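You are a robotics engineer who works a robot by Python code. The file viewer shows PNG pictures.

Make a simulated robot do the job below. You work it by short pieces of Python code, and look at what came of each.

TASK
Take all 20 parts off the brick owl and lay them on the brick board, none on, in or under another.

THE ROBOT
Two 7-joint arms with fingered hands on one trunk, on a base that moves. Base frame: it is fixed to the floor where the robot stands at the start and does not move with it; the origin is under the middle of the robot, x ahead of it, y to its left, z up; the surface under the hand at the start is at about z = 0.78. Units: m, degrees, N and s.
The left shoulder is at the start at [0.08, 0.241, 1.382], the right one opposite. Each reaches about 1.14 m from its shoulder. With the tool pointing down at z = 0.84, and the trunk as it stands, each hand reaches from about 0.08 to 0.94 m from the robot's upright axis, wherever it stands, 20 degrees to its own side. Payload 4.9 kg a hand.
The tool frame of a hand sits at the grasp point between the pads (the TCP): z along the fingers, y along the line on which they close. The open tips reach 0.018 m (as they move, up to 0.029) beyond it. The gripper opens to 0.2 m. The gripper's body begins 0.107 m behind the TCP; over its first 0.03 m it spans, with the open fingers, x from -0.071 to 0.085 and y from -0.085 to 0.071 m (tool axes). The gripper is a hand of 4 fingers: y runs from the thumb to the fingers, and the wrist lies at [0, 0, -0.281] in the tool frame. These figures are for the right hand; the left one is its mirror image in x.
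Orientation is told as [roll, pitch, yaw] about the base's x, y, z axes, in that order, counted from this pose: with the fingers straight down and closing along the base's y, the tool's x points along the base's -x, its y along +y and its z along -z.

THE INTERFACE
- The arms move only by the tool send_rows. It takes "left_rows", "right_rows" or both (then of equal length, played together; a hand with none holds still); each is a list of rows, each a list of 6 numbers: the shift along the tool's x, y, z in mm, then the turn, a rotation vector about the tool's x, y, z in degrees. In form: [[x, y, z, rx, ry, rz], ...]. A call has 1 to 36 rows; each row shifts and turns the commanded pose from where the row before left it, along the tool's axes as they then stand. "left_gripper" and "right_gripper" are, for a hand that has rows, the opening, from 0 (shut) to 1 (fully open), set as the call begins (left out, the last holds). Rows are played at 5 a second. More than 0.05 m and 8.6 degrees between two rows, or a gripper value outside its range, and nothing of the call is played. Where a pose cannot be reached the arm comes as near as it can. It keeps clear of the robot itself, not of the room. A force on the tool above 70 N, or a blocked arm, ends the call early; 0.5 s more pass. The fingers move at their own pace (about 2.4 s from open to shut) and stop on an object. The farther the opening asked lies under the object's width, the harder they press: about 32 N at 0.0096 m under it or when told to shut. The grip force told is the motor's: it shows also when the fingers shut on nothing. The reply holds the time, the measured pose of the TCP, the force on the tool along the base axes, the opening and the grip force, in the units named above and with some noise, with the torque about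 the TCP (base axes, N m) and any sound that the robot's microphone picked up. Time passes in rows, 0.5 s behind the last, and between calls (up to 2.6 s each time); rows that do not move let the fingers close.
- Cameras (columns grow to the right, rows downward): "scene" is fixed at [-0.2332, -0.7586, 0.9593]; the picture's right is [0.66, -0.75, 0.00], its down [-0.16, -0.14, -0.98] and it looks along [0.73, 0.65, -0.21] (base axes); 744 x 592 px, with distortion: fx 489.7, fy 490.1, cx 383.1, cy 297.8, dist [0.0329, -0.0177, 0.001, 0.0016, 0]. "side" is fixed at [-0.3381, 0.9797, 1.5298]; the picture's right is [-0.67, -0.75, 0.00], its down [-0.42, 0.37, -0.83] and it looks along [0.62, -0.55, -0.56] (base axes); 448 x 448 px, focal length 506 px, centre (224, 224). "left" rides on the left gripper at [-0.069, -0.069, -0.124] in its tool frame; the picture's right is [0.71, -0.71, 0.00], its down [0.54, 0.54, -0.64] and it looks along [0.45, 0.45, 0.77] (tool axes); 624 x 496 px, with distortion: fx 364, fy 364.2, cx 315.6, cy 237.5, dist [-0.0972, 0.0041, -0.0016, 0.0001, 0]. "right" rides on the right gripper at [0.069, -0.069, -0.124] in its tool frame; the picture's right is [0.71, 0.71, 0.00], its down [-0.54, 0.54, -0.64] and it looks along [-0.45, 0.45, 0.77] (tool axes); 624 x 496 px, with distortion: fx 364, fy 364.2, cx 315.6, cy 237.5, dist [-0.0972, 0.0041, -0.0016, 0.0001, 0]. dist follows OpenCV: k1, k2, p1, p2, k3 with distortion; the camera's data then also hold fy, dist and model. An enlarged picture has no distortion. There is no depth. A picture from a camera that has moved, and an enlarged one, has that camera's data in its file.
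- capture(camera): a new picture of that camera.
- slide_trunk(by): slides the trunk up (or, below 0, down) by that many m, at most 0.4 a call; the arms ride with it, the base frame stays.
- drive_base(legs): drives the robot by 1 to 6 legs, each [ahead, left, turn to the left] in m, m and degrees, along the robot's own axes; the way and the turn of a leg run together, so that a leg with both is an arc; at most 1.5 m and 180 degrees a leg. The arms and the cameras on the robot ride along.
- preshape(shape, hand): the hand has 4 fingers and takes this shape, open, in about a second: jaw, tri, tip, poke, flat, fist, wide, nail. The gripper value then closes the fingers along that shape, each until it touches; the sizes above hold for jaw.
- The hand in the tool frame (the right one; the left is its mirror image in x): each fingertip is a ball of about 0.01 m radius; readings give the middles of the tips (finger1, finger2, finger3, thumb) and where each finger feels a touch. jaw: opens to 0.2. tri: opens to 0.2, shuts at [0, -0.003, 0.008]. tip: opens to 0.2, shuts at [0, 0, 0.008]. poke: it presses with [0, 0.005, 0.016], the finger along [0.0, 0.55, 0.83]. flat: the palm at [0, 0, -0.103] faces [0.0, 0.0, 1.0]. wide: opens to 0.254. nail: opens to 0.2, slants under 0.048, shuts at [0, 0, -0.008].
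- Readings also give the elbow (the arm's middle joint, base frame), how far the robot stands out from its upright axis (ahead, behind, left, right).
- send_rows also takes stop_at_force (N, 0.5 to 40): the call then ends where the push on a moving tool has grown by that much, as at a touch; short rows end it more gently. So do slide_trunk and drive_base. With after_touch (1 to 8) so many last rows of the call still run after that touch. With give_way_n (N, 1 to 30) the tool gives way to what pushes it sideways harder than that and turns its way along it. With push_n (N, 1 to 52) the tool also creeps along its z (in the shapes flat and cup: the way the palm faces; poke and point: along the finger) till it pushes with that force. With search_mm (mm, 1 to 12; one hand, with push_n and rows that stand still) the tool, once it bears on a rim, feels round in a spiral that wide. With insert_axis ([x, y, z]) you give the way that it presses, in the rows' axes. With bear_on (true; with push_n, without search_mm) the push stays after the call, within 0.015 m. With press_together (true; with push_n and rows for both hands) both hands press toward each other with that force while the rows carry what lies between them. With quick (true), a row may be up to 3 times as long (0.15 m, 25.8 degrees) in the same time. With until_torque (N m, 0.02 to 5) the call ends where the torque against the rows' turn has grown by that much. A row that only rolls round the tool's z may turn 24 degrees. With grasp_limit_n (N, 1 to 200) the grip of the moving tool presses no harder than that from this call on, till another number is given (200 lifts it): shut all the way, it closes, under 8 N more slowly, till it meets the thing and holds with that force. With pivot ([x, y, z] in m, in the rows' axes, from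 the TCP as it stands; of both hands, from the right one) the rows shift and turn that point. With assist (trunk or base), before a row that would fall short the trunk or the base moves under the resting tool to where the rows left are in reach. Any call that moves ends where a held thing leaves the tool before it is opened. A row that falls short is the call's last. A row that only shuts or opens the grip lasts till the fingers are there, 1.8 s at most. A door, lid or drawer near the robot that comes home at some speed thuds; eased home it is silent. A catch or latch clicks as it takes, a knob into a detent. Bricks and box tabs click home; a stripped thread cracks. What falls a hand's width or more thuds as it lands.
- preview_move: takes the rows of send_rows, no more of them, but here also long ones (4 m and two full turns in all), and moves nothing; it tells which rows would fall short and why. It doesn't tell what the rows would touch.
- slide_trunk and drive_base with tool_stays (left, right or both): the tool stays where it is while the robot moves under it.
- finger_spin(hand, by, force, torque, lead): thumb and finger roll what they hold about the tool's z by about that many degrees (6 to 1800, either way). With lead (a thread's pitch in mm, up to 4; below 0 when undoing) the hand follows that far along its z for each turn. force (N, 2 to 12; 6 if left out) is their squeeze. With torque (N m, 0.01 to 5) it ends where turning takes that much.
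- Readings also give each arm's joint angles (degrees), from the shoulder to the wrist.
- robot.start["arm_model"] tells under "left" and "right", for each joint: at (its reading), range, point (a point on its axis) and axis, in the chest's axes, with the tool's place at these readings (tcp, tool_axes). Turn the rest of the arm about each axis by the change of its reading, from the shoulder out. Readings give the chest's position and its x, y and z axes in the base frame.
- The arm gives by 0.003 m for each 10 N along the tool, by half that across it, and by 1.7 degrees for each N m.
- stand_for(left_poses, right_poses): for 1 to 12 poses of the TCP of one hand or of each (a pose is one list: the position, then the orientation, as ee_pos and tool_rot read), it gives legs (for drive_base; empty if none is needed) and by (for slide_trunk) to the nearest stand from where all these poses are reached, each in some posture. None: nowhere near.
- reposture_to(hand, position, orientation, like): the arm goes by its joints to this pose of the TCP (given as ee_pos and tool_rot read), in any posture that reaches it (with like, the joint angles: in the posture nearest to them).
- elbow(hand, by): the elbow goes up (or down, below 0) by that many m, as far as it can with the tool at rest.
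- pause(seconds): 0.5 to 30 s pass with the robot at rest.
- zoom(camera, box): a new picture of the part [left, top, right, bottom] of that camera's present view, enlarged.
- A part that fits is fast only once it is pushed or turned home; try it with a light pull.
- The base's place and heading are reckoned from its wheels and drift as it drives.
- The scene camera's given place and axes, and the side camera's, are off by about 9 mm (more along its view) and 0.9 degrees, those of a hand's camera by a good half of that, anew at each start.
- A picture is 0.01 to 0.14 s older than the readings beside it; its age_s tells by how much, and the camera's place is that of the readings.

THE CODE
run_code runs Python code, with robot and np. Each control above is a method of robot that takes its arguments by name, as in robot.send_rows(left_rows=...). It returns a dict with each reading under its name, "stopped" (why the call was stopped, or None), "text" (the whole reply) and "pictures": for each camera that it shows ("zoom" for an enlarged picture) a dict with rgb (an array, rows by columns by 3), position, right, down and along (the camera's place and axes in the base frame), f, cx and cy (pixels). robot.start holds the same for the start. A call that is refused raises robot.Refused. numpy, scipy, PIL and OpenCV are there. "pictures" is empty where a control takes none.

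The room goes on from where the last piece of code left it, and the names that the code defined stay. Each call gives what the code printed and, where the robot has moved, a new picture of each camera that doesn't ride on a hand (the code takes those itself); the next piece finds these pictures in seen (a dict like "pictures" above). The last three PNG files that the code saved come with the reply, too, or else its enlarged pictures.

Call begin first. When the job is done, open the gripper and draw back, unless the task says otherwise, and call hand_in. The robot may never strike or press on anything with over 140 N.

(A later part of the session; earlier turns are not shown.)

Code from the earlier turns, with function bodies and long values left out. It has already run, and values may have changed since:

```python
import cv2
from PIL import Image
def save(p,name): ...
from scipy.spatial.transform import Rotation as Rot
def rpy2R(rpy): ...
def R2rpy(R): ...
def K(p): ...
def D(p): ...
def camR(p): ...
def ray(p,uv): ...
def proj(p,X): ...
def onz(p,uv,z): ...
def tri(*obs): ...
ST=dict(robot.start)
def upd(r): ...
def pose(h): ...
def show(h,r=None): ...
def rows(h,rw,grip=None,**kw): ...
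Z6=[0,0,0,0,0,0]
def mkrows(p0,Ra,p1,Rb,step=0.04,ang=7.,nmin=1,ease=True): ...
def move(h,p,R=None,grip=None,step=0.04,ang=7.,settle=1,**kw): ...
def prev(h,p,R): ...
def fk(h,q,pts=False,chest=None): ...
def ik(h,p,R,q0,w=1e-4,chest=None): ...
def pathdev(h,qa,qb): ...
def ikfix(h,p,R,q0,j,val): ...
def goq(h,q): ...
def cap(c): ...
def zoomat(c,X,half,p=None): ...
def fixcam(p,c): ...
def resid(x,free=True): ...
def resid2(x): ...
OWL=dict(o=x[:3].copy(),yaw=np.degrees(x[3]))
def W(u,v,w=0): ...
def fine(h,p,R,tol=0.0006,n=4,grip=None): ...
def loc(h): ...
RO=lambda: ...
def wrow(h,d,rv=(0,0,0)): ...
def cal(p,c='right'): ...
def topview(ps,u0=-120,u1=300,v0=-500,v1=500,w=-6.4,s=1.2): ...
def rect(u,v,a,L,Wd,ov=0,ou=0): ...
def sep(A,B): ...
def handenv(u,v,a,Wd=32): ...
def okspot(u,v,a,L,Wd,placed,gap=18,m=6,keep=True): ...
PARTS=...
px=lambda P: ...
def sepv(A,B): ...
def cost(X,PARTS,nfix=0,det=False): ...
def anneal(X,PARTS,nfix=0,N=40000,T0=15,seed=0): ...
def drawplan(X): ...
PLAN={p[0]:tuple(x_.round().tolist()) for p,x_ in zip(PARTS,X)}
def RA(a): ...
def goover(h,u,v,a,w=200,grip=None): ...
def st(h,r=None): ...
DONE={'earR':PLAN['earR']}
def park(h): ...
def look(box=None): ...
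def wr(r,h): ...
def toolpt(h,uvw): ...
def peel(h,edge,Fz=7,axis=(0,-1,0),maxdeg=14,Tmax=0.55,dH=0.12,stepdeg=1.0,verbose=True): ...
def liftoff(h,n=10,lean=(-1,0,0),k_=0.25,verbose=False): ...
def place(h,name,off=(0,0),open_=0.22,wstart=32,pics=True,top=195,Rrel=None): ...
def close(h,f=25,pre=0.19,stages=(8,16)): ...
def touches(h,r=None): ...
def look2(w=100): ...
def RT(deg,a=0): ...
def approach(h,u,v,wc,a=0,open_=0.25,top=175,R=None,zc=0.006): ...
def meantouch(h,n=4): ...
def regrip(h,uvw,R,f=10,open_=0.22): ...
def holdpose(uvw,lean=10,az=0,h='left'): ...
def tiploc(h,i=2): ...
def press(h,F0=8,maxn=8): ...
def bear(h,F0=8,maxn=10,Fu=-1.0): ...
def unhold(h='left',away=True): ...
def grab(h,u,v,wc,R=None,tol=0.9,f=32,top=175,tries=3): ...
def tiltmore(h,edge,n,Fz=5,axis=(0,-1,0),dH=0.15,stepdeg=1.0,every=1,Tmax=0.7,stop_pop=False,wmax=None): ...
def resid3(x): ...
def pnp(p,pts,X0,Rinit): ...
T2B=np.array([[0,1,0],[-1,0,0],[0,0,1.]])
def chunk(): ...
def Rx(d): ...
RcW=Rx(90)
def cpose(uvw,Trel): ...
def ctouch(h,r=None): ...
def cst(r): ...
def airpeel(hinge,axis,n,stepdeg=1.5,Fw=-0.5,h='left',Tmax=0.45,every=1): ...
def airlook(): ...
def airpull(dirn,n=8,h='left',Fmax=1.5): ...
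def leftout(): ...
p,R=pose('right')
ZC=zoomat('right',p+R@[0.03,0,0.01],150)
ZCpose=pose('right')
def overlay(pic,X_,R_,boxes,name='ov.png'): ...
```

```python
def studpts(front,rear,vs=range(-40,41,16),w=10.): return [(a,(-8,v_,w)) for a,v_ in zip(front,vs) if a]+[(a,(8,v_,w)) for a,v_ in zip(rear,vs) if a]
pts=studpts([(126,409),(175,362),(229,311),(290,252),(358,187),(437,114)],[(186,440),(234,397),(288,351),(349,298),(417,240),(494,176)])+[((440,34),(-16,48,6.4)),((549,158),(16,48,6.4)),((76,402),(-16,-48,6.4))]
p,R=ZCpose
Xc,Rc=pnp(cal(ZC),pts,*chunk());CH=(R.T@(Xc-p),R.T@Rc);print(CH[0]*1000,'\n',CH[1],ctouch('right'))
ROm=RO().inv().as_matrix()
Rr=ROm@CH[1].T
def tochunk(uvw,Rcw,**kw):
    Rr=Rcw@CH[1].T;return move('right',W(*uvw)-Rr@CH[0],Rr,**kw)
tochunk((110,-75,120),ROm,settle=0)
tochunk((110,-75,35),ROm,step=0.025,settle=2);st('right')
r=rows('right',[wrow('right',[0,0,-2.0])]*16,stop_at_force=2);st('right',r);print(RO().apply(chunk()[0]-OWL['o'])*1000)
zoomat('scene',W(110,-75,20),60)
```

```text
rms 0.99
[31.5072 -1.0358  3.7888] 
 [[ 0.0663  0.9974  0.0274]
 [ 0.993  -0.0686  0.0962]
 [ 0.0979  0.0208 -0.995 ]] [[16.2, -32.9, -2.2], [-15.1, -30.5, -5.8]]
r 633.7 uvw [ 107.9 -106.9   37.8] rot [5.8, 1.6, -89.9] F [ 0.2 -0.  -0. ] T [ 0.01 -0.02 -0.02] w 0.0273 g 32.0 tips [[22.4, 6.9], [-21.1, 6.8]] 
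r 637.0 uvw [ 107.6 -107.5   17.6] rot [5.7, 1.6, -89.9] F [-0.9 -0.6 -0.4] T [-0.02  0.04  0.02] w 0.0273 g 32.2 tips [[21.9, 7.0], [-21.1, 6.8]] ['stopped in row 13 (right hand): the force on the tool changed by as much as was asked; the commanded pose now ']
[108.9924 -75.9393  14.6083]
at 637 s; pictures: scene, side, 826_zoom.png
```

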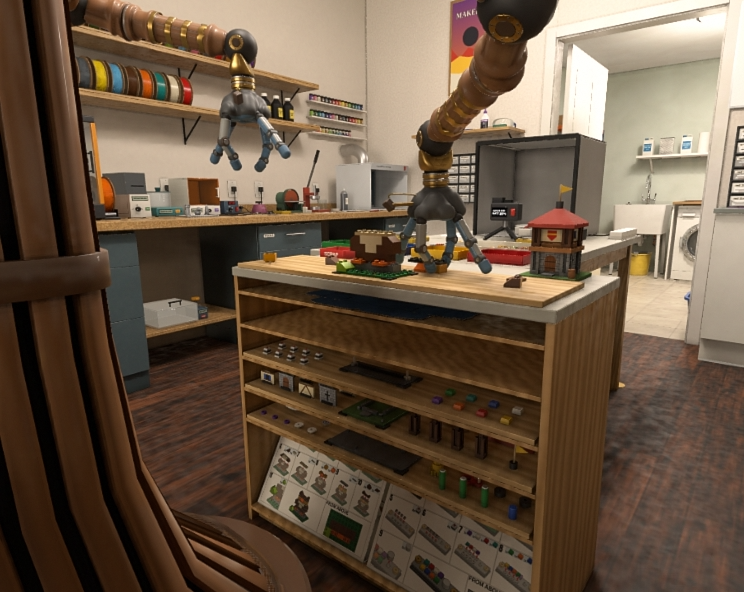

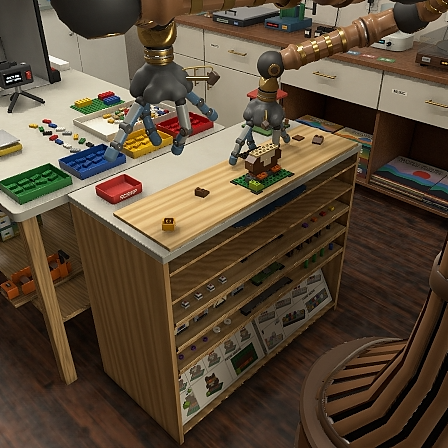

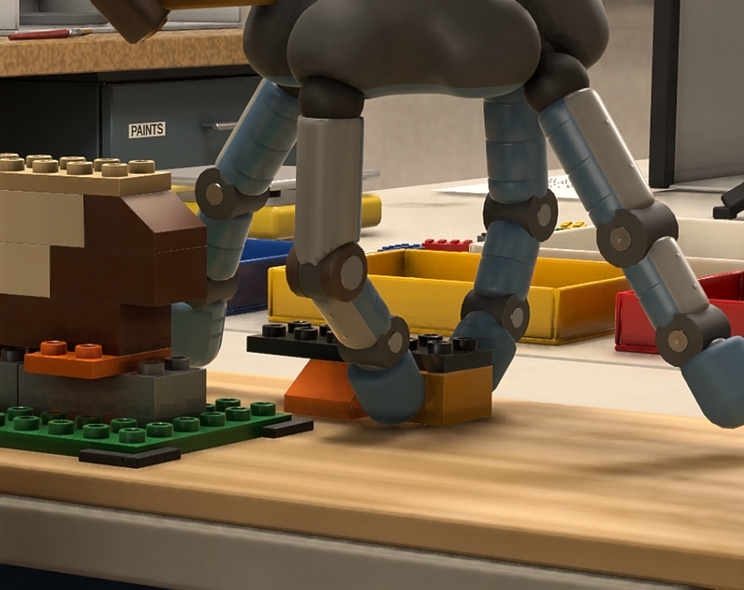

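```python
r=rows('right',[Z6]*2,grip=0.0,grasp_limit_n=8)
r=rows('right',[Z6]*2,grip=0.25);st('right',r)
r=rows('right',[wrow('right',[0,0,6])]*2+[wrow('right',[0,0,12])]*2+[Z6])
move('right',W(109,-42,60),RT(0),step=0.02,settle=3)
ZC=zoomat('right',W(109,-76,16),130)
overlay(cal(ZC),W(109,-76,12.8),ROm,[(-16,16,-48,48,0,6.4)])
```

```text
r 639.5 uvw [ 108.2 -107.9   18. ] rot [5.8, 1.6, -89.9] F [0.7 0.1 1.5] T [-0.01  0.    0.01] w 0.0529 g 0.0 tips [[33.8, 7.4], [-35.0, 8.1]]
at 643 s; pictures: scene, side, ov.png
```

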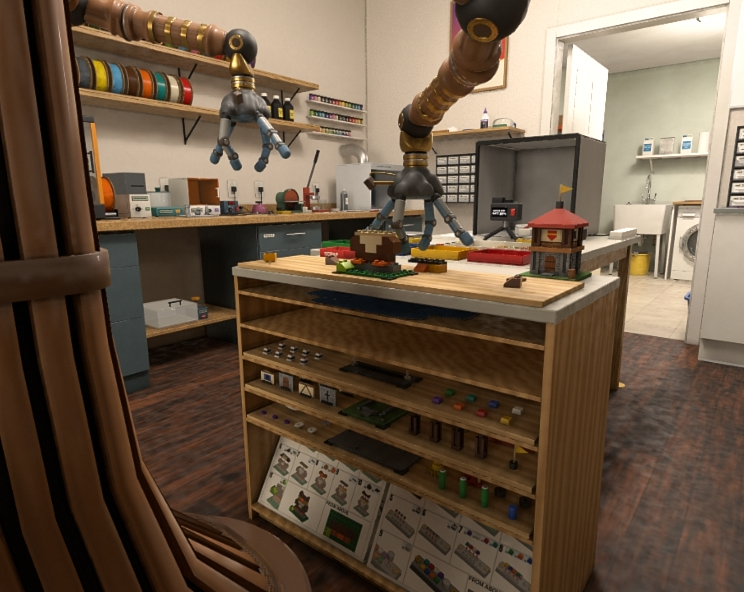

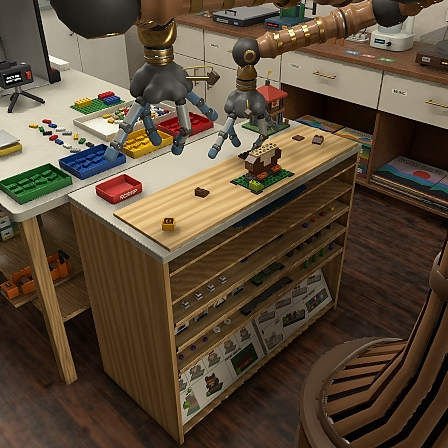

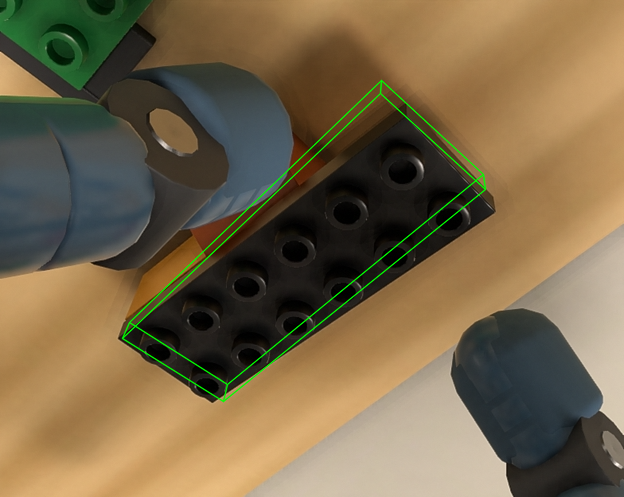

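```python
pts=studpts([(157,349),(201,319),(247,286),(295,250),(348,211),(404,169)],[(207,386),(249,356),(295,324),(343,290),(395,254),(449,215)])+[((119,338),(-16,-48,6.4)),((214,403),(16,-48,6.4)),((495,211),(16,48,6.4))]
Xc,Rc=pnp(cal(ZC),pts,W(109,-76,12.8),ROm);print(RO().apply(Xc-OWL['o'])*1000,Rot.from_matrix(ROm.T@Rc).as_euler('xyz',degrees=True))
a=Rot.from_matrix(ROm.T@Rc).as_euler('xyz',degrees=True)[2]
g=RO().apply(Xc+Rc@[0,0.035,0]-OWL['o'])*1000;print(g)
Rg=RA(a)@Rot.from_euler('x',2,degrees=True).as_matrix()
if approach('right',g[0],g[1],16.3,R=Rg,zc=0.008,top=60):
    close('right',10,stages=(5,));print(meantouch('right'))
zoomat('scene',W(110,-60,20),45);zoomat('right',W(g[0],g[1],16),130)
```

```text
rms 1.16
[111.4874 -76.9056  13.2377] [-1.4892  1.6121 -5.2776]
[114.6801 -42.0633  12.3284]
r 647.7 uvw [115.  -41.9  24. ] rot [-2.2, 0.1, -91.2] F [0.2 0.1 0.1] T [0.02 0.02 0.03] w 0.0502 g 0.1 tips [[33.8, 7.4], [-35.0, 8.1]] 
r 650.1 uvw [115.  -41.8  24.1] rot [-2.2, 0.1, -91.2] F [0.2 0.  0.2] T [ 0.03 -0.01  0.03] w 0.0267 g 5.4 tips [[22.7, 7.6], [-24.0, 9.1]] 
   touch uvw [[130.7, -42.8, 14.4], [98.4, -39.9, 16.0]]
r 650.9 uvw [114.9 -41.7  24.1] rot [-2.2, 0.1, -91.2] F [ 0.1 -0.1 -0.1] T [ 0.    0.   -0.01] w 0.0263 g 10.1 tips [[22.7, 7.6], [-23.1, 8.5]] 
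   touch uvw [[130.4, -43.0, 15.8], [99.0, -40.0, 16.5]]
[[130.6 -43.   15.5]
 [ 98.6 -40.5  16.6]]
at 652 s; pictures: scene, side, 848_zoom.png, 850_zoom.png
```

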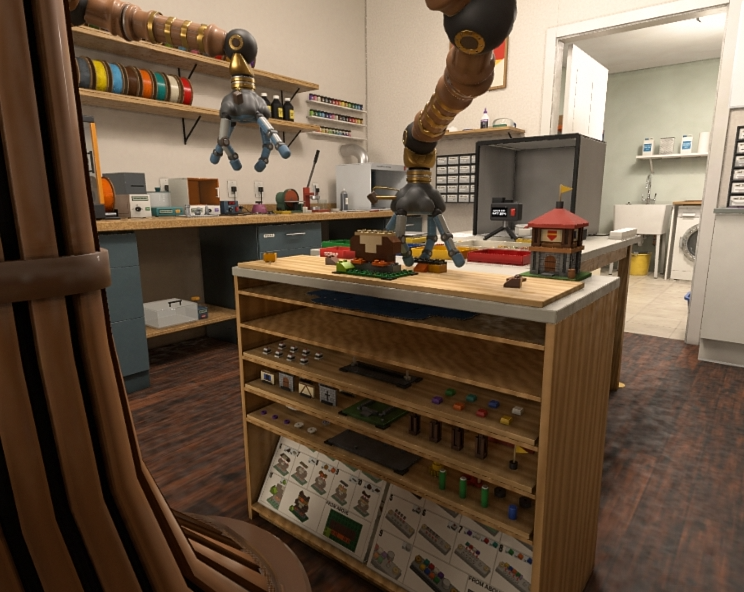

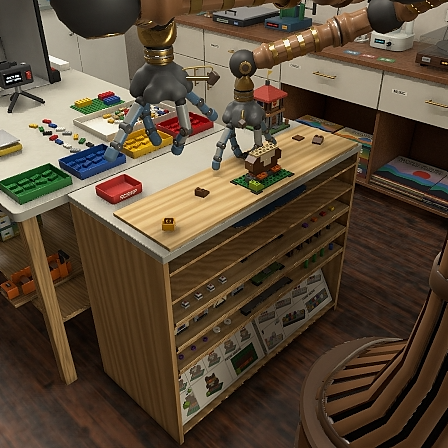

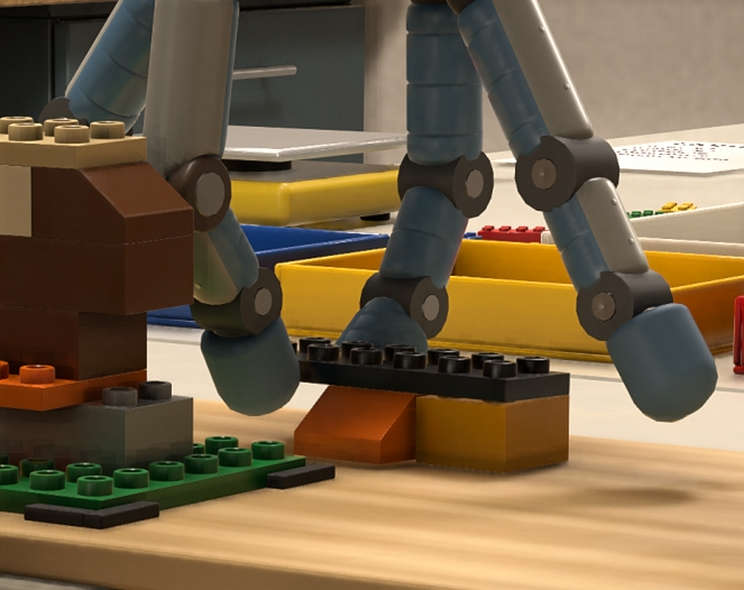

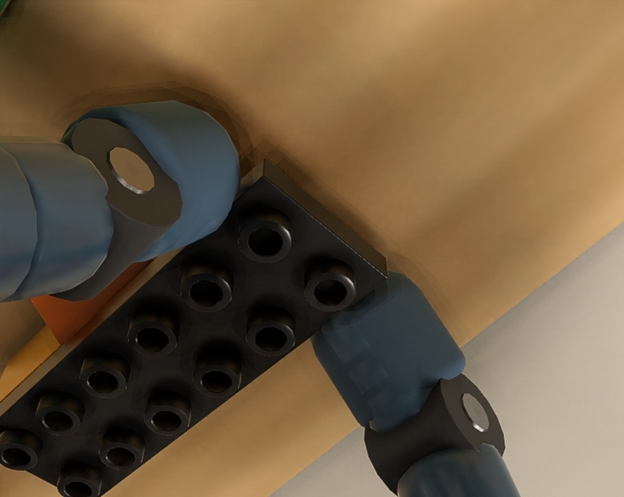

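```python
for g_ in(18,25,32):
    r=rows('right',[Z6]*2,grip=0.0,grasp_limit_n=g_);F,T=st('right',r)
p,R=pose('right');Rc=ROm@Rot.from_euler('z',a,degrees=True).as_matrix();CH=(R.T@(Xc-p),R.T@Rc)
l=loc('right');move('right',W(l[0],l[1],50),None,step=0.008,settle=0);move('right',W(l[0]-20,l[1],260),None,step=0.03,settle=0);st('right')
XcW=np.array([0.60,-0.02,1.12]);Rr=RcW@CH[1].T;pr=XcW-Rr@CH[0]
move('right',pr,Rr,ang=5,settle=3);st('right');print(ST['right_elbow'])
Rl=RcW@T2B;pl=XcW+RcW@[0,-0.033,-0.10]
move('left',pl+[0,0.03,0.02],Rl,grip=0.26,settle=0);move('left',pl,Rl,settle=3);st('left')
ZC=zoomat('right',chunk()[0],120);ZCpose=pose('right')
overlay(cal(ZC),*chunk(),[(-16,16,-48,48,0,6.4)])
```

```text
r 652.8 uvw [115.  -41.8  24.1] rot [-2.2, 0.1, -91.2] F [ 0.  -0.1  0.1] T [-0.   -0.01  0.03] w 0.0261 g 17.8 tips [[21.9, 8.0], [-23.1, 8.5]] 
r 653.3 uvw [115.  -41.8  24.1] rot [-2.2, 0.1, -91.2] F [-0.3  0.1  0.1] T [-0.03  0.    0.01] w 0.0261 g 25.5 tips [[21.9, 8.0], [-22.6, 6.1]] 
r 653.9 uvw [115.  -41.7  24.1] rot [-2.2, 0.1, -91.2] F [ 0.1 -0.3 -0.1] T [ 0.01 -0.01  0.  ] w 0.0265 g 31.8 tips [[21.9, 8.0], [-22.6, 6.1]] 
r 657.7 uvw [ 93.6 -39.8 259.2] rot [-2.1, 0.0, -91.2] F [ 0.1 -0.3 -0.1] T [ 0.02 -0.    0.02] w 0.0265 g 32.2 tips [[21.9, 8.0], [-20.4, 6.8]] 
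r 662.5 uvw [  2.6 -29.9 358. ] rot [108.8, 89.5, 20.9] F [-0.  -0.3 -0. ] T [0.05 0.04 0.02] w 0.0268 g 32.3 tips [[21.9, 8.0], [-20.4, 6.8]] 
[0.2214, -0.4292, 1.0642]
l 666.9 uvw [  9.6  80.6 290.1] rot [-44.2, -90.0, -45.9] F [ 0.  -0.4 -0.2] T [ 0.01 -0.01 -0.01] w 0.0523 g 0.1 tips [[36.2, 7.1], [-35.8, 8.1]]
at 667 s; pictures: scene, side, ov.png
```

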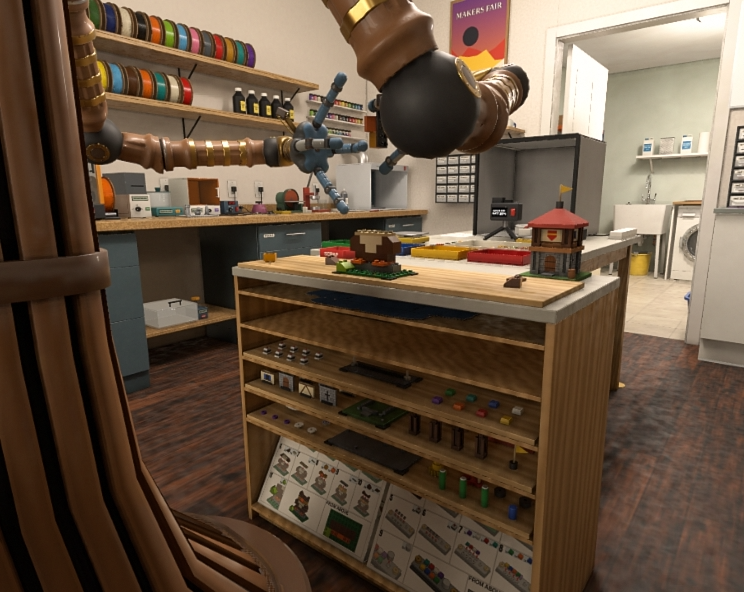

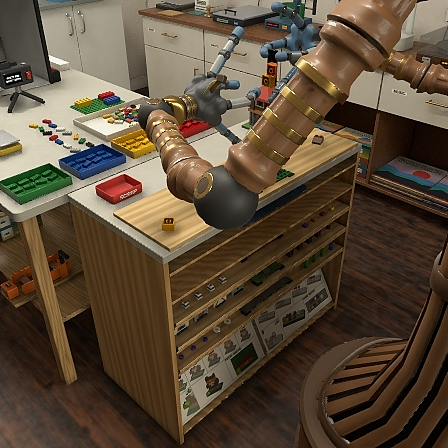

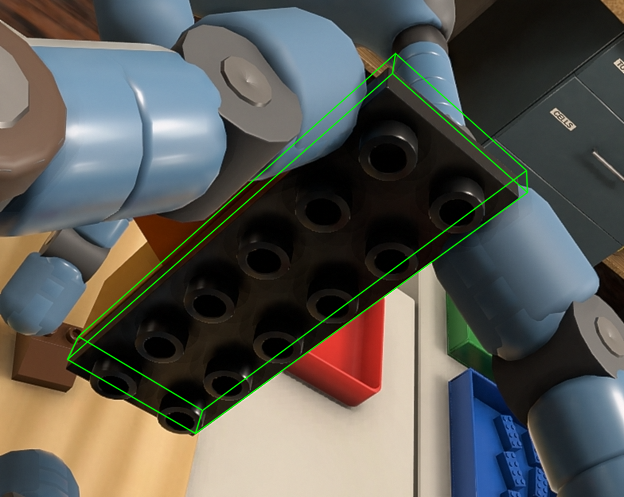

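```python
pts=studpts([(114,381),(160,346),(209,305),(264,260),(323,211),(388,154)],[(179,420),(226,385),(278,346),(332,304),(392,261),(457,209)])+[((69,366),(-16,-48,6.4)),((519,199),(16,48,6.4))]
p,R=ZCpose;Xc,Rc=pnp(cal(ZC),pts,*chunk());CH=(R.T@(Xc-p),R.T@Rc);print(ctouch('right'))
def airgrab(uvw,Trel,open_=0.26,pre=0.2,f=26):
    p,R=cpose(np.array(uvw)+[0,0,-32],Trel);r=move('left',p,R,grip=open_,step=0.015,settle=2,stop_at_force=3)
    if r['stopped']: cst(r);return False
    fine('left',p,R,tol=0.001,n=2)
    p,R=cpose(uvw,Trel);r=move('left',p,R,step=0.006,settle=2,stop_at_force=2.5)
    if r['stopped']: cst(r);return False
    fine('left',p,R,tol=0.001,n=2)
    r=rows('left',[Z6],grip=pre)
    for g in(5,10):
        r=rows('left',[Z6]*3,grip=0.0,grasp_limit_n=g);cst(r)
    return True
ok=airgrab((0,-34,-11),T2B)
airlook()
```

```text
rms 1.45
[[14.6, 36.4, 2.5], [-17.1, 37.7, 5.5]]
t 679.0 | l F [-0.1  0.  -0.1] T [-0.01  0.01 -0.01] w 0.0288 tch [[17.3, -37.4, -11.8], [-13.2, -36.0, -11.1]] | r F [-0.2 -0.1  0.1] T [-0.01  0.03  0.02] w 0.0273 tch [[15.7, 37.8, 3.0], [-17.3, 37.3, 4.9]] 
t 679.8 | l F [-0.5  0.2  0.3] T [ 0.01 -0.    0.01] w 0.0286 tch [[16.4, -37.6, -11.3], [-14.0, -36.7, -11.7]] | r F [ 0.2 -0.2 -0.1] T [-0.   -0.03  0.1 ] w 0.0273 tch [[15.1, 38.3, 2.3], [-17.8, 37.3, 4.8]]
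at 680 s; pictures: scene, side, 873_zoom.png, 875_zoom.png, 877_zoom.png
```

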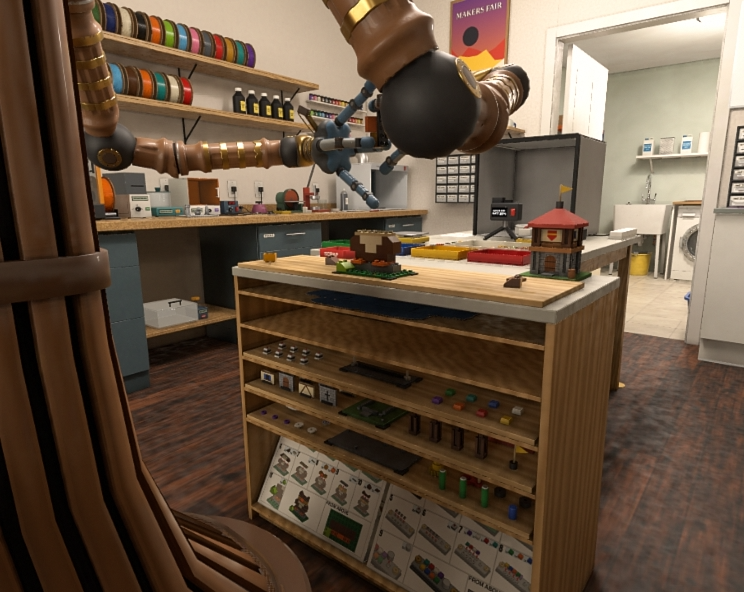

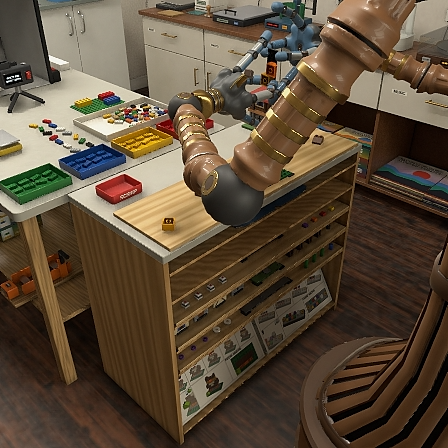

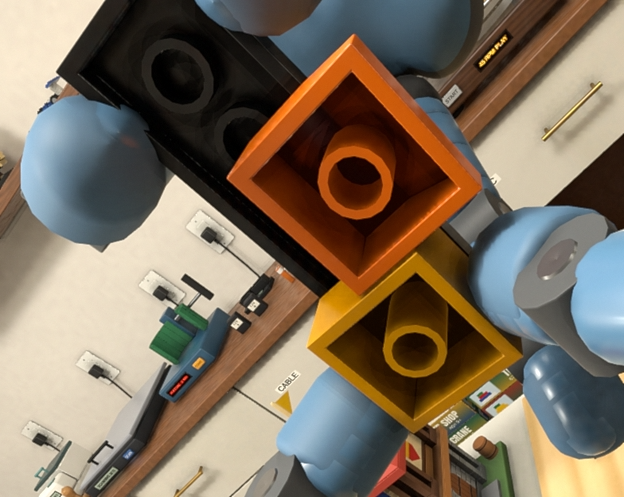

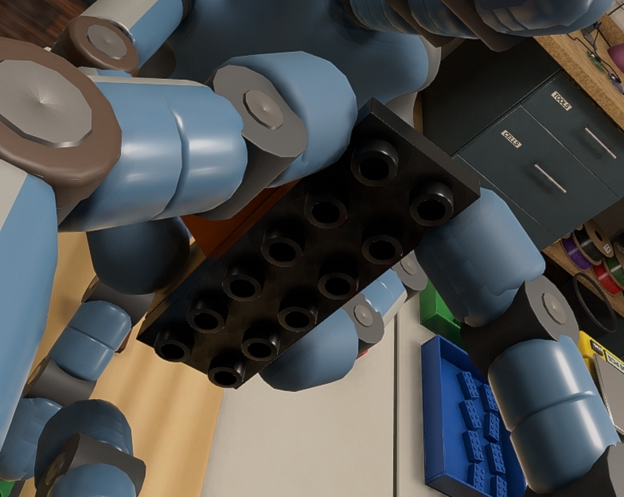

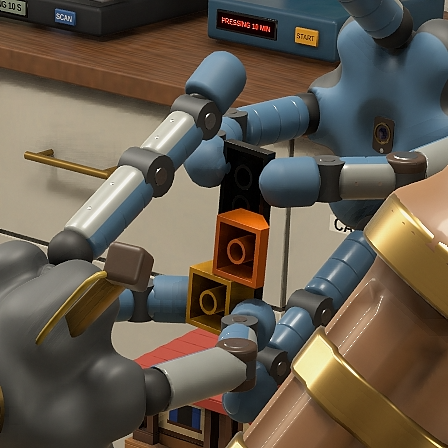

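```python
for g_ in(18,26):
    r=rows('left',[Z6]*2,grip=0.0,grasp_limit_n=g_)
airpeel((-15,-32,0),(0,1,0),18,every=2,Tmax=0.33)
airlook()
```

```text
1 t 683.0 | l F [-1.4 -0.2 -0.1] T [ 0.01 -0.14 -0.  ] w 0.0283 tch [[18.0, -35.9, -14.2], [-14.7, -35.1, -12.5]] | r F [ 1.2  1.2 -0.1] T [0.02 0.05 0.07] w 0.0273 tch [[15.1, 37.9, 4.1], [-17.4, 37.3, 4.9]] 
3 t 684.5 | l F [-0.6 -0.   0.1] T [ 0.01 -0.1  -0.01] w 0.0282 tch [[16.4, -36.4, -12.0], [-15.3, -35.3, -9.2]] | r F [0.9 1.9 0.4] T [0.02 0.12 0.05] w 0.0273 tch [[14.8, 38.3, 2.8], [-16.5, 37.7, 5.5]] 
5 t 686.2 | l F [-0.4  0.2  0.1] T [ 0.03 -0.14 -0.05] w 0.0282 tch [[15.8, -36.1, -15.1], [-15.8, -35.1, -11.1]] | r F [ 0.4  1.4 -0.1] T [0.   0.12 0.07] w 0.0276 tch [[15.6, 37.8, 2.8], [-15.2, 38.9, 4.8]] 
7 t 687.9 | l F [-0.6 -0.1 -0.2] T [ 0.05 -0.16 -0.05] w 0.0283 tch [[14.5, -36.4, -16.8], [-16.2, -34.2, -10.3]] | r F [1.  1.  0.3] T [0.   0.16 0.05] w 0.0272 tch [[14.9, 37.7, 3.2], [-16.5, 38.0, 4.9]] 
9 t 689.6 | l F [-0.  -0.2 -0.3] T [ 0.01 -0.14 -0.03] w 0.0282 tch [[11.4, -37.0, -18.9], [-17.9, -35.5, -11.6]] | r F [0.  1.8 0.8] T [0.02 0.18 0.02] w 0.0271 tch [[15.1, 37.7, 2.5], [-16.3, 37.3, 4.8]] 
11 t 691.1 | l F [-0.8  0.3  0.1] T [ 0.01 -0.01  0.02] w 0.0283 tch [[10.8, -36.3, -19.3], [-18.7, -35.3, -9.9]] | r F [ 0.2  1.4 -0. ] T [0.03 0.04 0.02] w 0.0269 tch [[15.0, 38.1, 3.0], [-17.2, 37.4, 4.8]] 
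13 t 692.6 | l F [-0.3 -0.1 -0.5] T [ 0.03 -0.04 -0.02] w 0.0283 tch [[11.0, -35.4, -21.7], [-18.2, -34.8, -9.8]] | r F [0.1 1.8 0.7] T [ 0.01 -0.    0.03] w 0.0269 tch [[15.0, 36.4, 2.8], [-16.4, 38.0, 4.9]] ['heard: click']
15 t 694.0 | l F [ 0.1  0.3 -0.1] T [-0.01 -0.02 -0.06] w 0.029 tch [[7.0, -35.9, -22.4], [-22.1, -35.9, -8.9]] | r F [0.5 1.9 0.5] T [-0.01  0.04 -0.01] w 0.0269 tch [[14.7, 36.7, 3.4], [-16.6, 38.1, 4.8]] 
17 t 695.6 | l F [-0.2 -0.1 -0.9] T [-0.03 -0.01 -0.02] w 0.0289 tch [[6.2, -36.4, -22.0], [-20.5, -35.7, -7.5]] | r F [-0.1  2.4  1. ] T [0.05 0.01 0.04] w 0.0268 tch [[15.2, 36.9, 2.4], [-16.8, 38.3, 4.9]]
at 696 s; pictures: scene, side, 901_zoom.png, 903_zoom.png, 905_zoom.png
```

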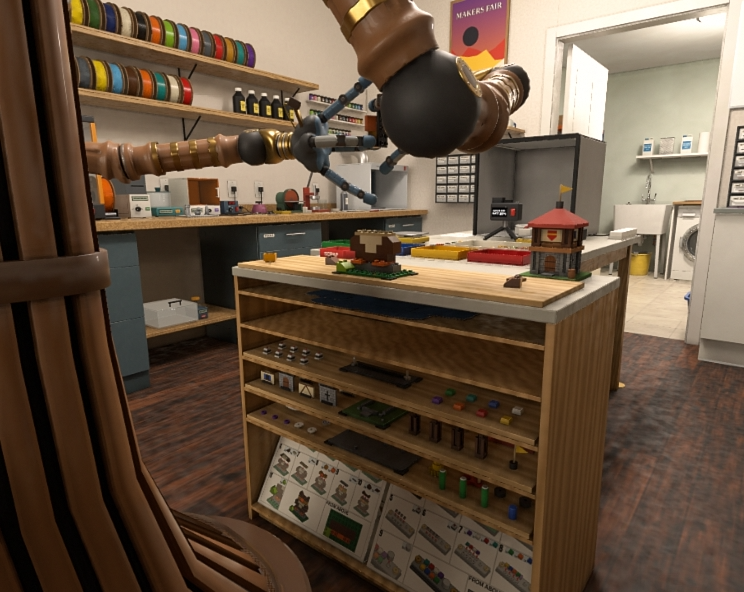

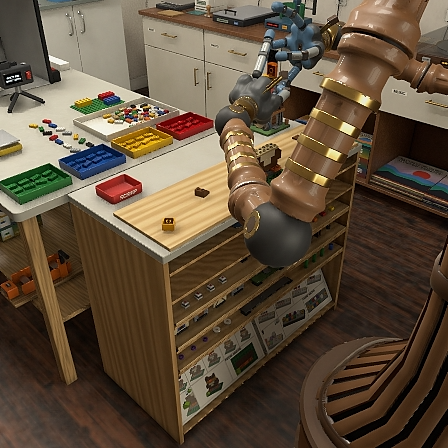

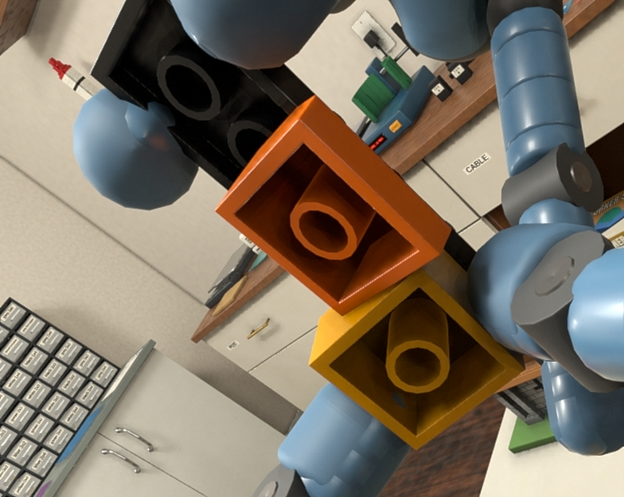

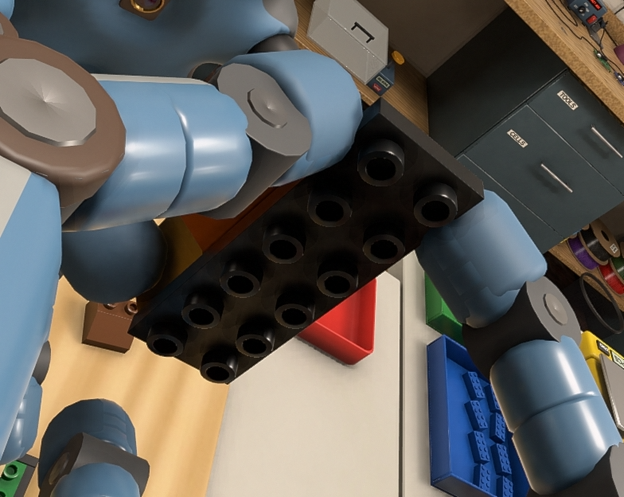

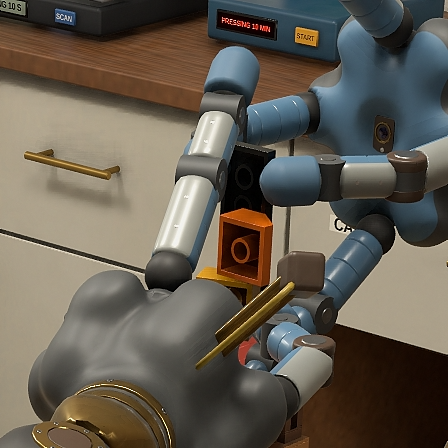

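```python
ok=airpull((-0.3,-0.2,-1.5),n=7)
airlook();print(ST['right_elbow'],ST['right_joint angles'],ST['right_fingertips'])
```

```text
t 696.6 | l F [ 0.6  0.1 -0.8] T [ 0.01 -0.04 -0.01] w 0.029 tch [[7.7, -35.5, -23.7], [-20.3, -35.5, -8.7]] | r F [-0.2  1.9  0.9] T [ 0.01  0.01 -0.05] w 0.0268 tch [[14.4, 37.0, 2.5], [-16.9, 37.3, 4.9]] 
t 697.6 | l F [0.4 0.1 0.2] T [-0.   -0.01  0.01] w 0.029 tch [[4.6, -36.5, -24.5], [-22.8, -36.4, -9.3]] | r F [-0.2  0.4 -0. ] T [-0.01 -0.03 -0.01] w 0.0267 tch [[14.7, 37.3, 2.9], [-17.2, 37.5, 5.5]] 
t 698.7 | l F [ 0.1 -0.   0. ] T [-0.01  0.01  0.02] w 0.029 tch [[7.0, -35.0, -26.0], [-21.3, -35.5, -10.7]] | r F [ 0.2 -0.   0. ] T [0.02 0.01 0.01] w 0.0267 tch [[15.2, 37.5, 3.2], [-16.3, 37.4, 5.0]] 
t 699.6 | l F [ 0.2 -0.  -0.1] T [0.03 0.04 0.01] w 0.029 tch [[5.2, -35.3, -29.4], [-21.6, -35.2, -14.4]] | r F [-0.3 -0.2 -0.4] T [-0.01  0.01 -0.  ] w 0.0267 tch [[14.4, 37.6, 2.3], [-16.9, 37.9, 5.2]] 
t 700.5 | l F [ 0.1  0.1 -0.1] T [-0.01  0.02 -0.01] w 0.0289 tch [[3.9, -34.9, -29.5], [-24.1, -35.4, -15.6]] | r F [-0.  -0.2  0.2] T [-0.01  0.    0.01] w 0.0267 tch [[14.4, 37.7, 3.2], [-16.5, 37.5, 4.5]] 
t 701.4 | l F [-0.2 -0.1  0.1] T [ 0.    0.   -0.02] w 0.0287 tch [[4.9, -38.1, -31.3], [-22.2, -36.9, -17.6]] | r F [-0.1  0.  -0.3] T [-0.02  0.01  0.02] w 0.0267 tch [[14.7, 37.3, 2.4], [-17.3, 37.2, 5.0]] 
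t 702.4 | l F [ 0.3  0.2 -0.1] T [-0.   -0.02 -0.  ] w 0.0287 tch [[3.2, -38.4, -33.9], [-24.4, -37.4, -20.6]] | r F [-0.1  0.1  0.1] T [-0.01 -0.02  0.01] w 0.0267 tch [[14.6, 37.8, 3.5], [-17.2, 37.8, 4.4]] 
[0.2209, -0.4303, 1.0636] [63.2, 29.9, -75.1, 102.0, 115.0, -73.1, 18.0] [[0.1146, 0.0001, 0.0057], [-0.0002, 0.0216, 0.0078], [-0.1256, 0.0, 0.0019], [0.0004, -0.0221, 0.0071]]
at 702 s; pictures: scene, side, 915_zoom.png, 917_zoom.png, 919_zoom.png
```

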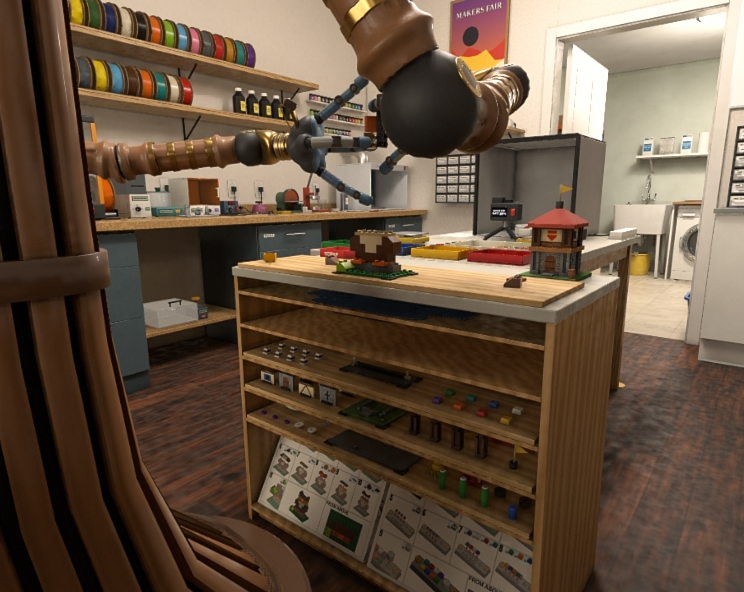

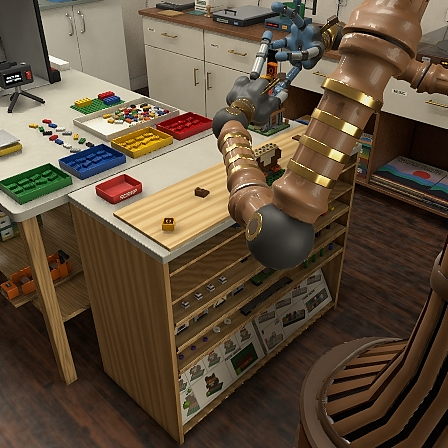

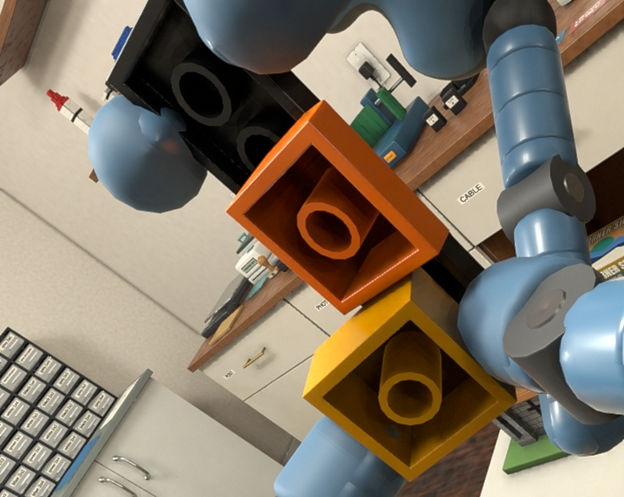

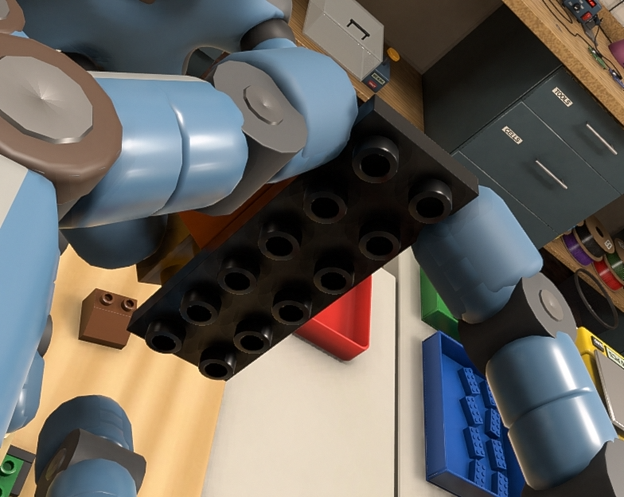

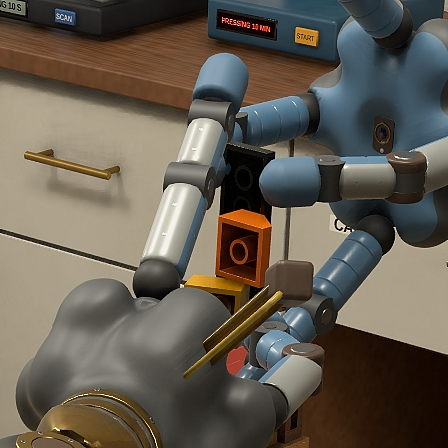

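```python
PD={p[0]:list(p) for p in PARTS}
def replan(order,N=12000,T0=1.0,seed=0):
    global PARTS
    names=list(DONE)+[n for n in order if n not in DONE]
    PARTS=[tuple(PD[n]) for n in names];X=np.array([PLAN[n] for n in names],float)
    c=cost(X,PARTS,len(DONE),det=True);print('before',np.round(c,1))
    if sum(c)>0.5:
        X,_=anneal(X,PARTS,nfix=len(DONE),N=N,T0=T0,seed=seed);print('after',np.round(cost(X,PARTS,len(DONE),det=True),1))
        for n,x_ in zip(names,X): PLAN[n]=tuple(x_.round().tolist())
    drawplan(X);print({n:PLAN[n] for n in names[len(DONE):]})
PD['ochreR'][3]='left';PD['tan22'][3]='right';PLAN['ochreR'],PLAN['tan22']=PLAN['tan22'],PLAN['ochreR']
ORDER=['ochreR','beak','black','tanplate','slopeR','slopeL','tan24','b23R','b23L','tan22','b26','footR','footL','lime','greyR','greyL']
replan(ORDER,N=25000,T0=2)
```

```text
before [0.  0.  0.2 0.  0. ]
{'ochreR': (-34.0, 321.0, 5.0), 'beak': (73.0, 124.0, 12.0), 'black': (-31.0, -273.0, 6.0), 'tanplate': (125.0, 39.0, 7.0), 'slopeR': (24.0, -253.0, -70.0), 'slopeL': (128.0, 281.0, 2.0), 'tan24': (111.0, -170.0, 89.0), 'b23R': (112.0, -79.0, -50.0), 'b23L': (128.0, 358.0, 5.0), 'tan22': (-13.0, -379.0, -77.0), 'b26': (58.0, 316.0, -21.0), 'footR': (102.0, -371.0, -1.0), 'footL': (-12.0, 238.0, 81.0), 'lime': (131.0, 181.0, 90.0), 'greyR': (-6.0, -153.0, 45.0), 'greyL': (-12.0, 145.0, -39.0)}
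at 702 s; pictures: plan.png
```

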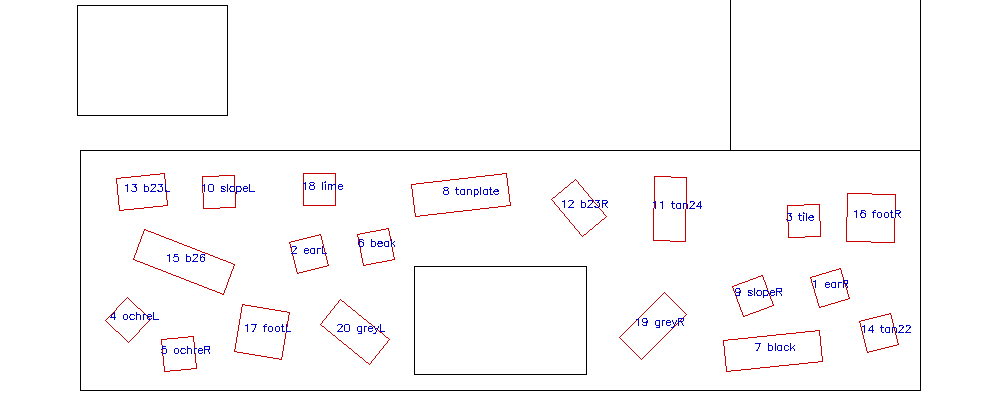

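```python
leftout()
r=rows('left',[Z6]*2,grip=0.0,grasp_limit_n=15)
place('left','ochreR',off=(-4,0),wstart=40)
move('left',W(-10,300,280),RA(0),settle=0)
p,R=cpose((-16,0,-100),T2B);move('left',p,R,grip=0.26,settle=3);st('left')
ZC=zoomat('right',chunk()[0],120);ZCpose=pose('right')
overlay(cal(ZC),*chunk(),[(-16,16,-48,48,0,6.4),(-32,0,-16,16,-19.2,-14)])
```

```text
[57.0, 107.8, -116.5, 121.4, 92.7, -58.2, 63.8] [0.348, 0.5846, 1.5668]
l 718.6 uvw [-36.1 323.4  17.3] rot [-0.2, -0.4, -81.0] F [-0.6  0.2  0.8] T [ 0.02 -0.02  0.01] w 0.028 g 14.9 tips [[25.8, 6.8], [-19.2, 7.5]] ['stopped in row 13 (left hand): the force on the tool changed by as much as was asked; the commanded pose now l']
l 722.0 uvw [-36.2 322.9  83.4] rot [-0.2, -0.4, -80.9] F [ 0.  -0.9  0.3] T [-0.04 -0.02 -0.01] w 0.0444 g 0.0 tips [[31.6, 7.4], [-32.1, 8.2]] 
l 728.7 uvw [ -9.1  87.4 319.7] rot [121.5, -89.4, 148.9] F [ 0.3 -0.1  0.3] T [-0.04  0.    0.03] w 0.0499 g 0.1 tips [[34.2, 8.9], [-36.2, 8.2]]
at 729 s; pictures: scene, side, ov.png
```

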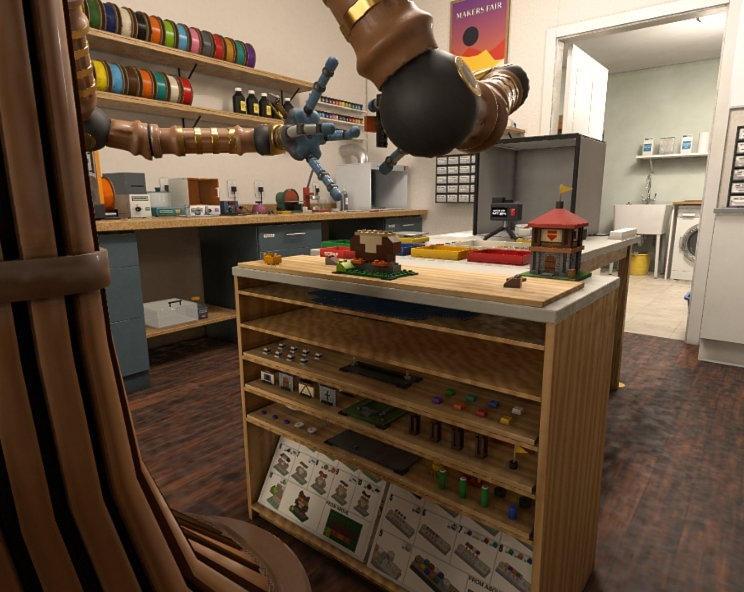

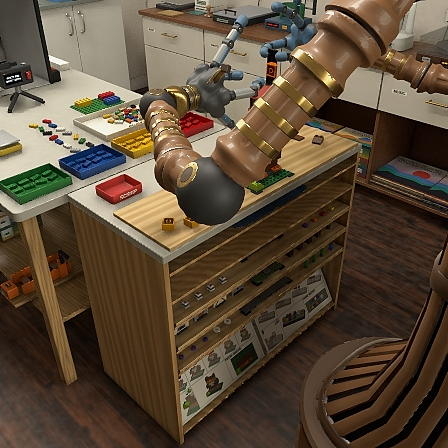

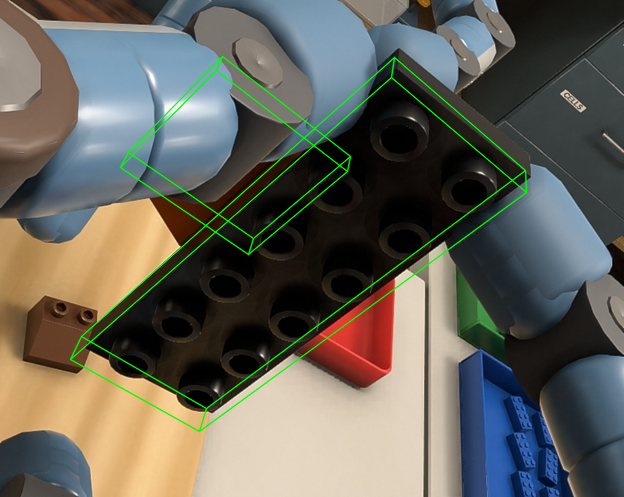

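```python
pts=studpts([(133,361),(178,325),(226,286),(279,243),(337,192),(400,133)],[(200,398),(245,362),(294,325),(347,286),(405,242),(469,189)])+[((86,347),(-16,-48,6.4)),((211,413),(16,-48,6.4)),((530,180),(16,48,6.4))]
p,R=ZCpose;Xc,Rc=pnp(cal(ZC),pts,*chunk());CH=(R.T@(Xc-p),R.T@Rc);print(ctouch('right'),CH[1])
ok=airgrab((-15.5,-1,-15),T2B,open_=0.24)
airlook()
```

```text
rms 1.7
[[14.9, 36.2, 6.2], [-17.6, 36.7, 6.7]] [[ 0.0105  0.9999 -0.0032]
 [ 0.9999 -0.0105 -0.0022]
 [-0.0023 -0.0032 -1.    ]]
t 738.7 | l F [-0.2  0.2 -0.1] T [ 0.01 -0.    0.02] w 0.0281 tch [[1.3, -2.3, -16.4], [-29.6, -1.9, -16.3]] | r F [ 0.2  0.1 -0.1] T [-0.   -0.03  0.01] w 0.0266 tch [[14.7, 37.0, 6.1], [-17.1, 36.3, 7.6]] 
t 739.6 | l F [-0.4  0.2 -0.1] T [ 0.02 -0.05 -0.02] w 0.0288 tch [[1.0, -1.5, -16.2], [-29.8, -1.3, -16.4]] | r F [ 0.6  0.  -0.4] T [ 0.    0.02 -0.  ] w 0.0266 tch [[14.7, 36.7, 6.1], [-16.8, 37.0, 7.1]]
at 740 s; pictures: scene, side, 950_zoom.png, 952_zoom.png, 954_zoom.png
```

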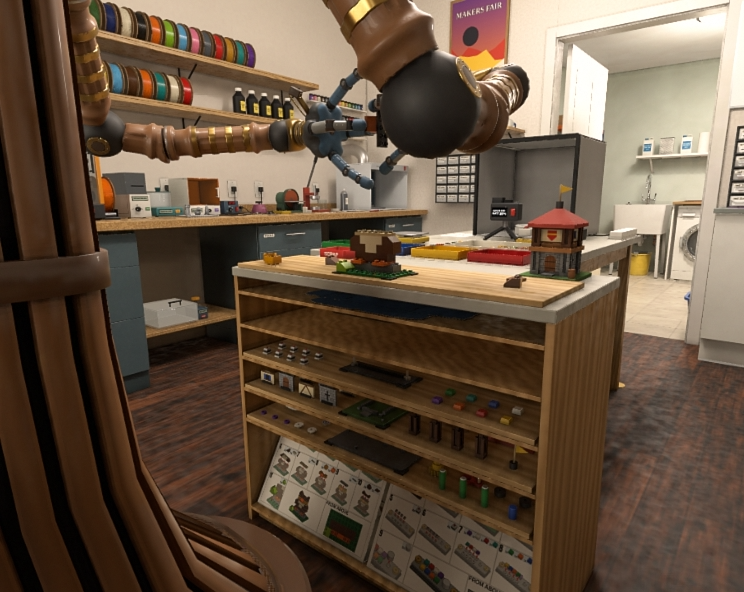

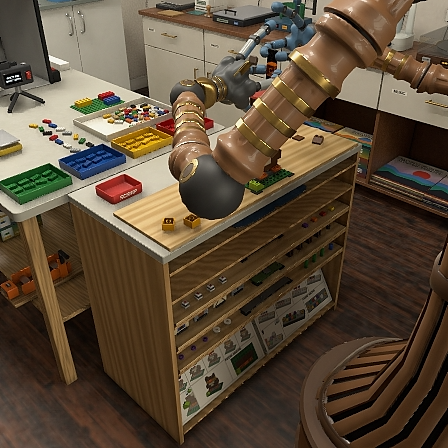

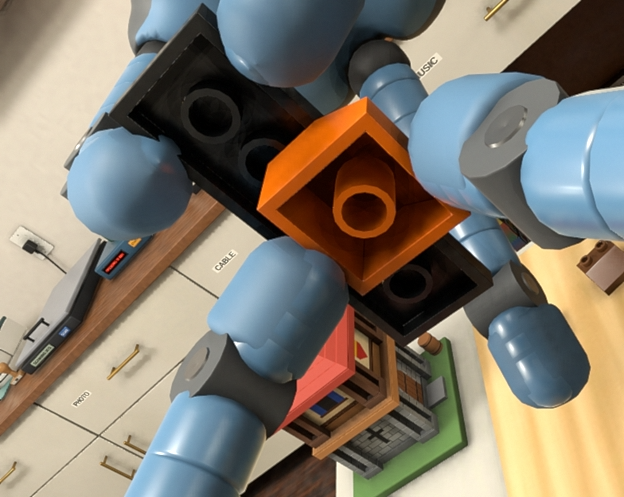

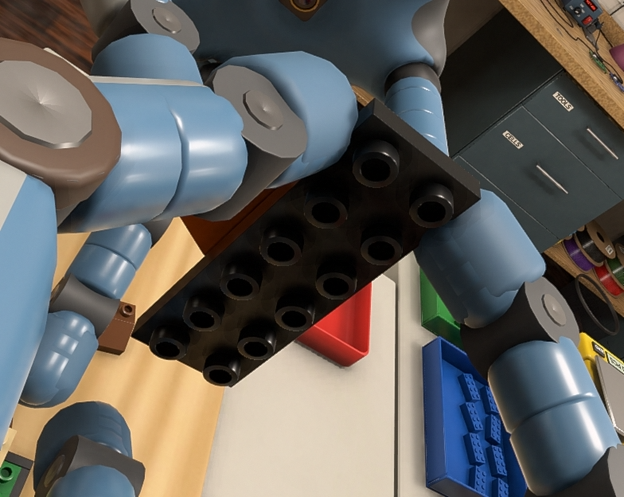

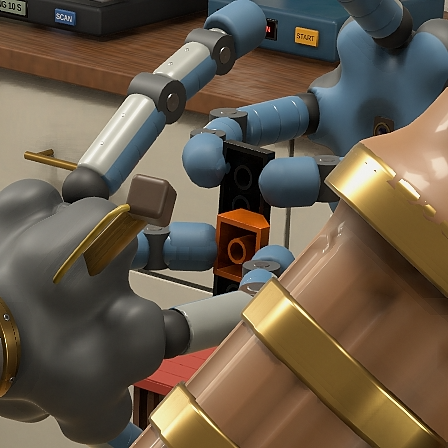

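```python
r=rows('left',[Z6],grip=0.22)
r=rows('left',[[0,0,1.8,0,0,0]]*2+[Z6]*2,stop_at_force=2);cst(r)
r=rows('left',[Z6],grip=0.19)
for g_ in(5,10):
    r=rows('left',[Z6]*3,grip=0.0,grasp_limit_n=g_);cst(r)
airlook()
```

```text
t 742.1 | l F [-0.3 -0.1 -0.1] T [-0.02 -0.02 -0.03] w 0.0436 tch None | r F [-0.4  0.1  0.2] T [0.01 0.01 0.01] w 0.0266 tch [[15.1, 36.3, 5.5], [-16.7, 37.0, 6.3]] 
t 744.6 | l F [-1.2  0.  -0.1] T [ 0.04 -0.04 -0.01] w 0.0278 tch [[1.2, -1.1, -13.7], [-30.8, -1.3, -12.8]] | r F [ 1.   0.1 -0.1] T [ 0.01 -0.03  0.08] w 0.0266 tch [[15.0, 34.7, 5.9], [-17.1, 36.6, 7.2]] 
t 745.7 | l F [-1.8  0.1 -0. ] T [-0.01 -0.01 -0.  ] w 0.0268 tch [[1.5, -1.2, -13.2], [-29.2, -0.7, -12.6]] | r F [ 1.6  0.2 -0. ] T [ 0.02 -0.02  0.05] w 0.0267 tch [[14.5, 36.3, 5.4], [-16.8, 37.3, 7.2]]
at 746 s; pictures: scene, side, 962_zoom.png, 964_zoom.png, 966_zoom.png
```

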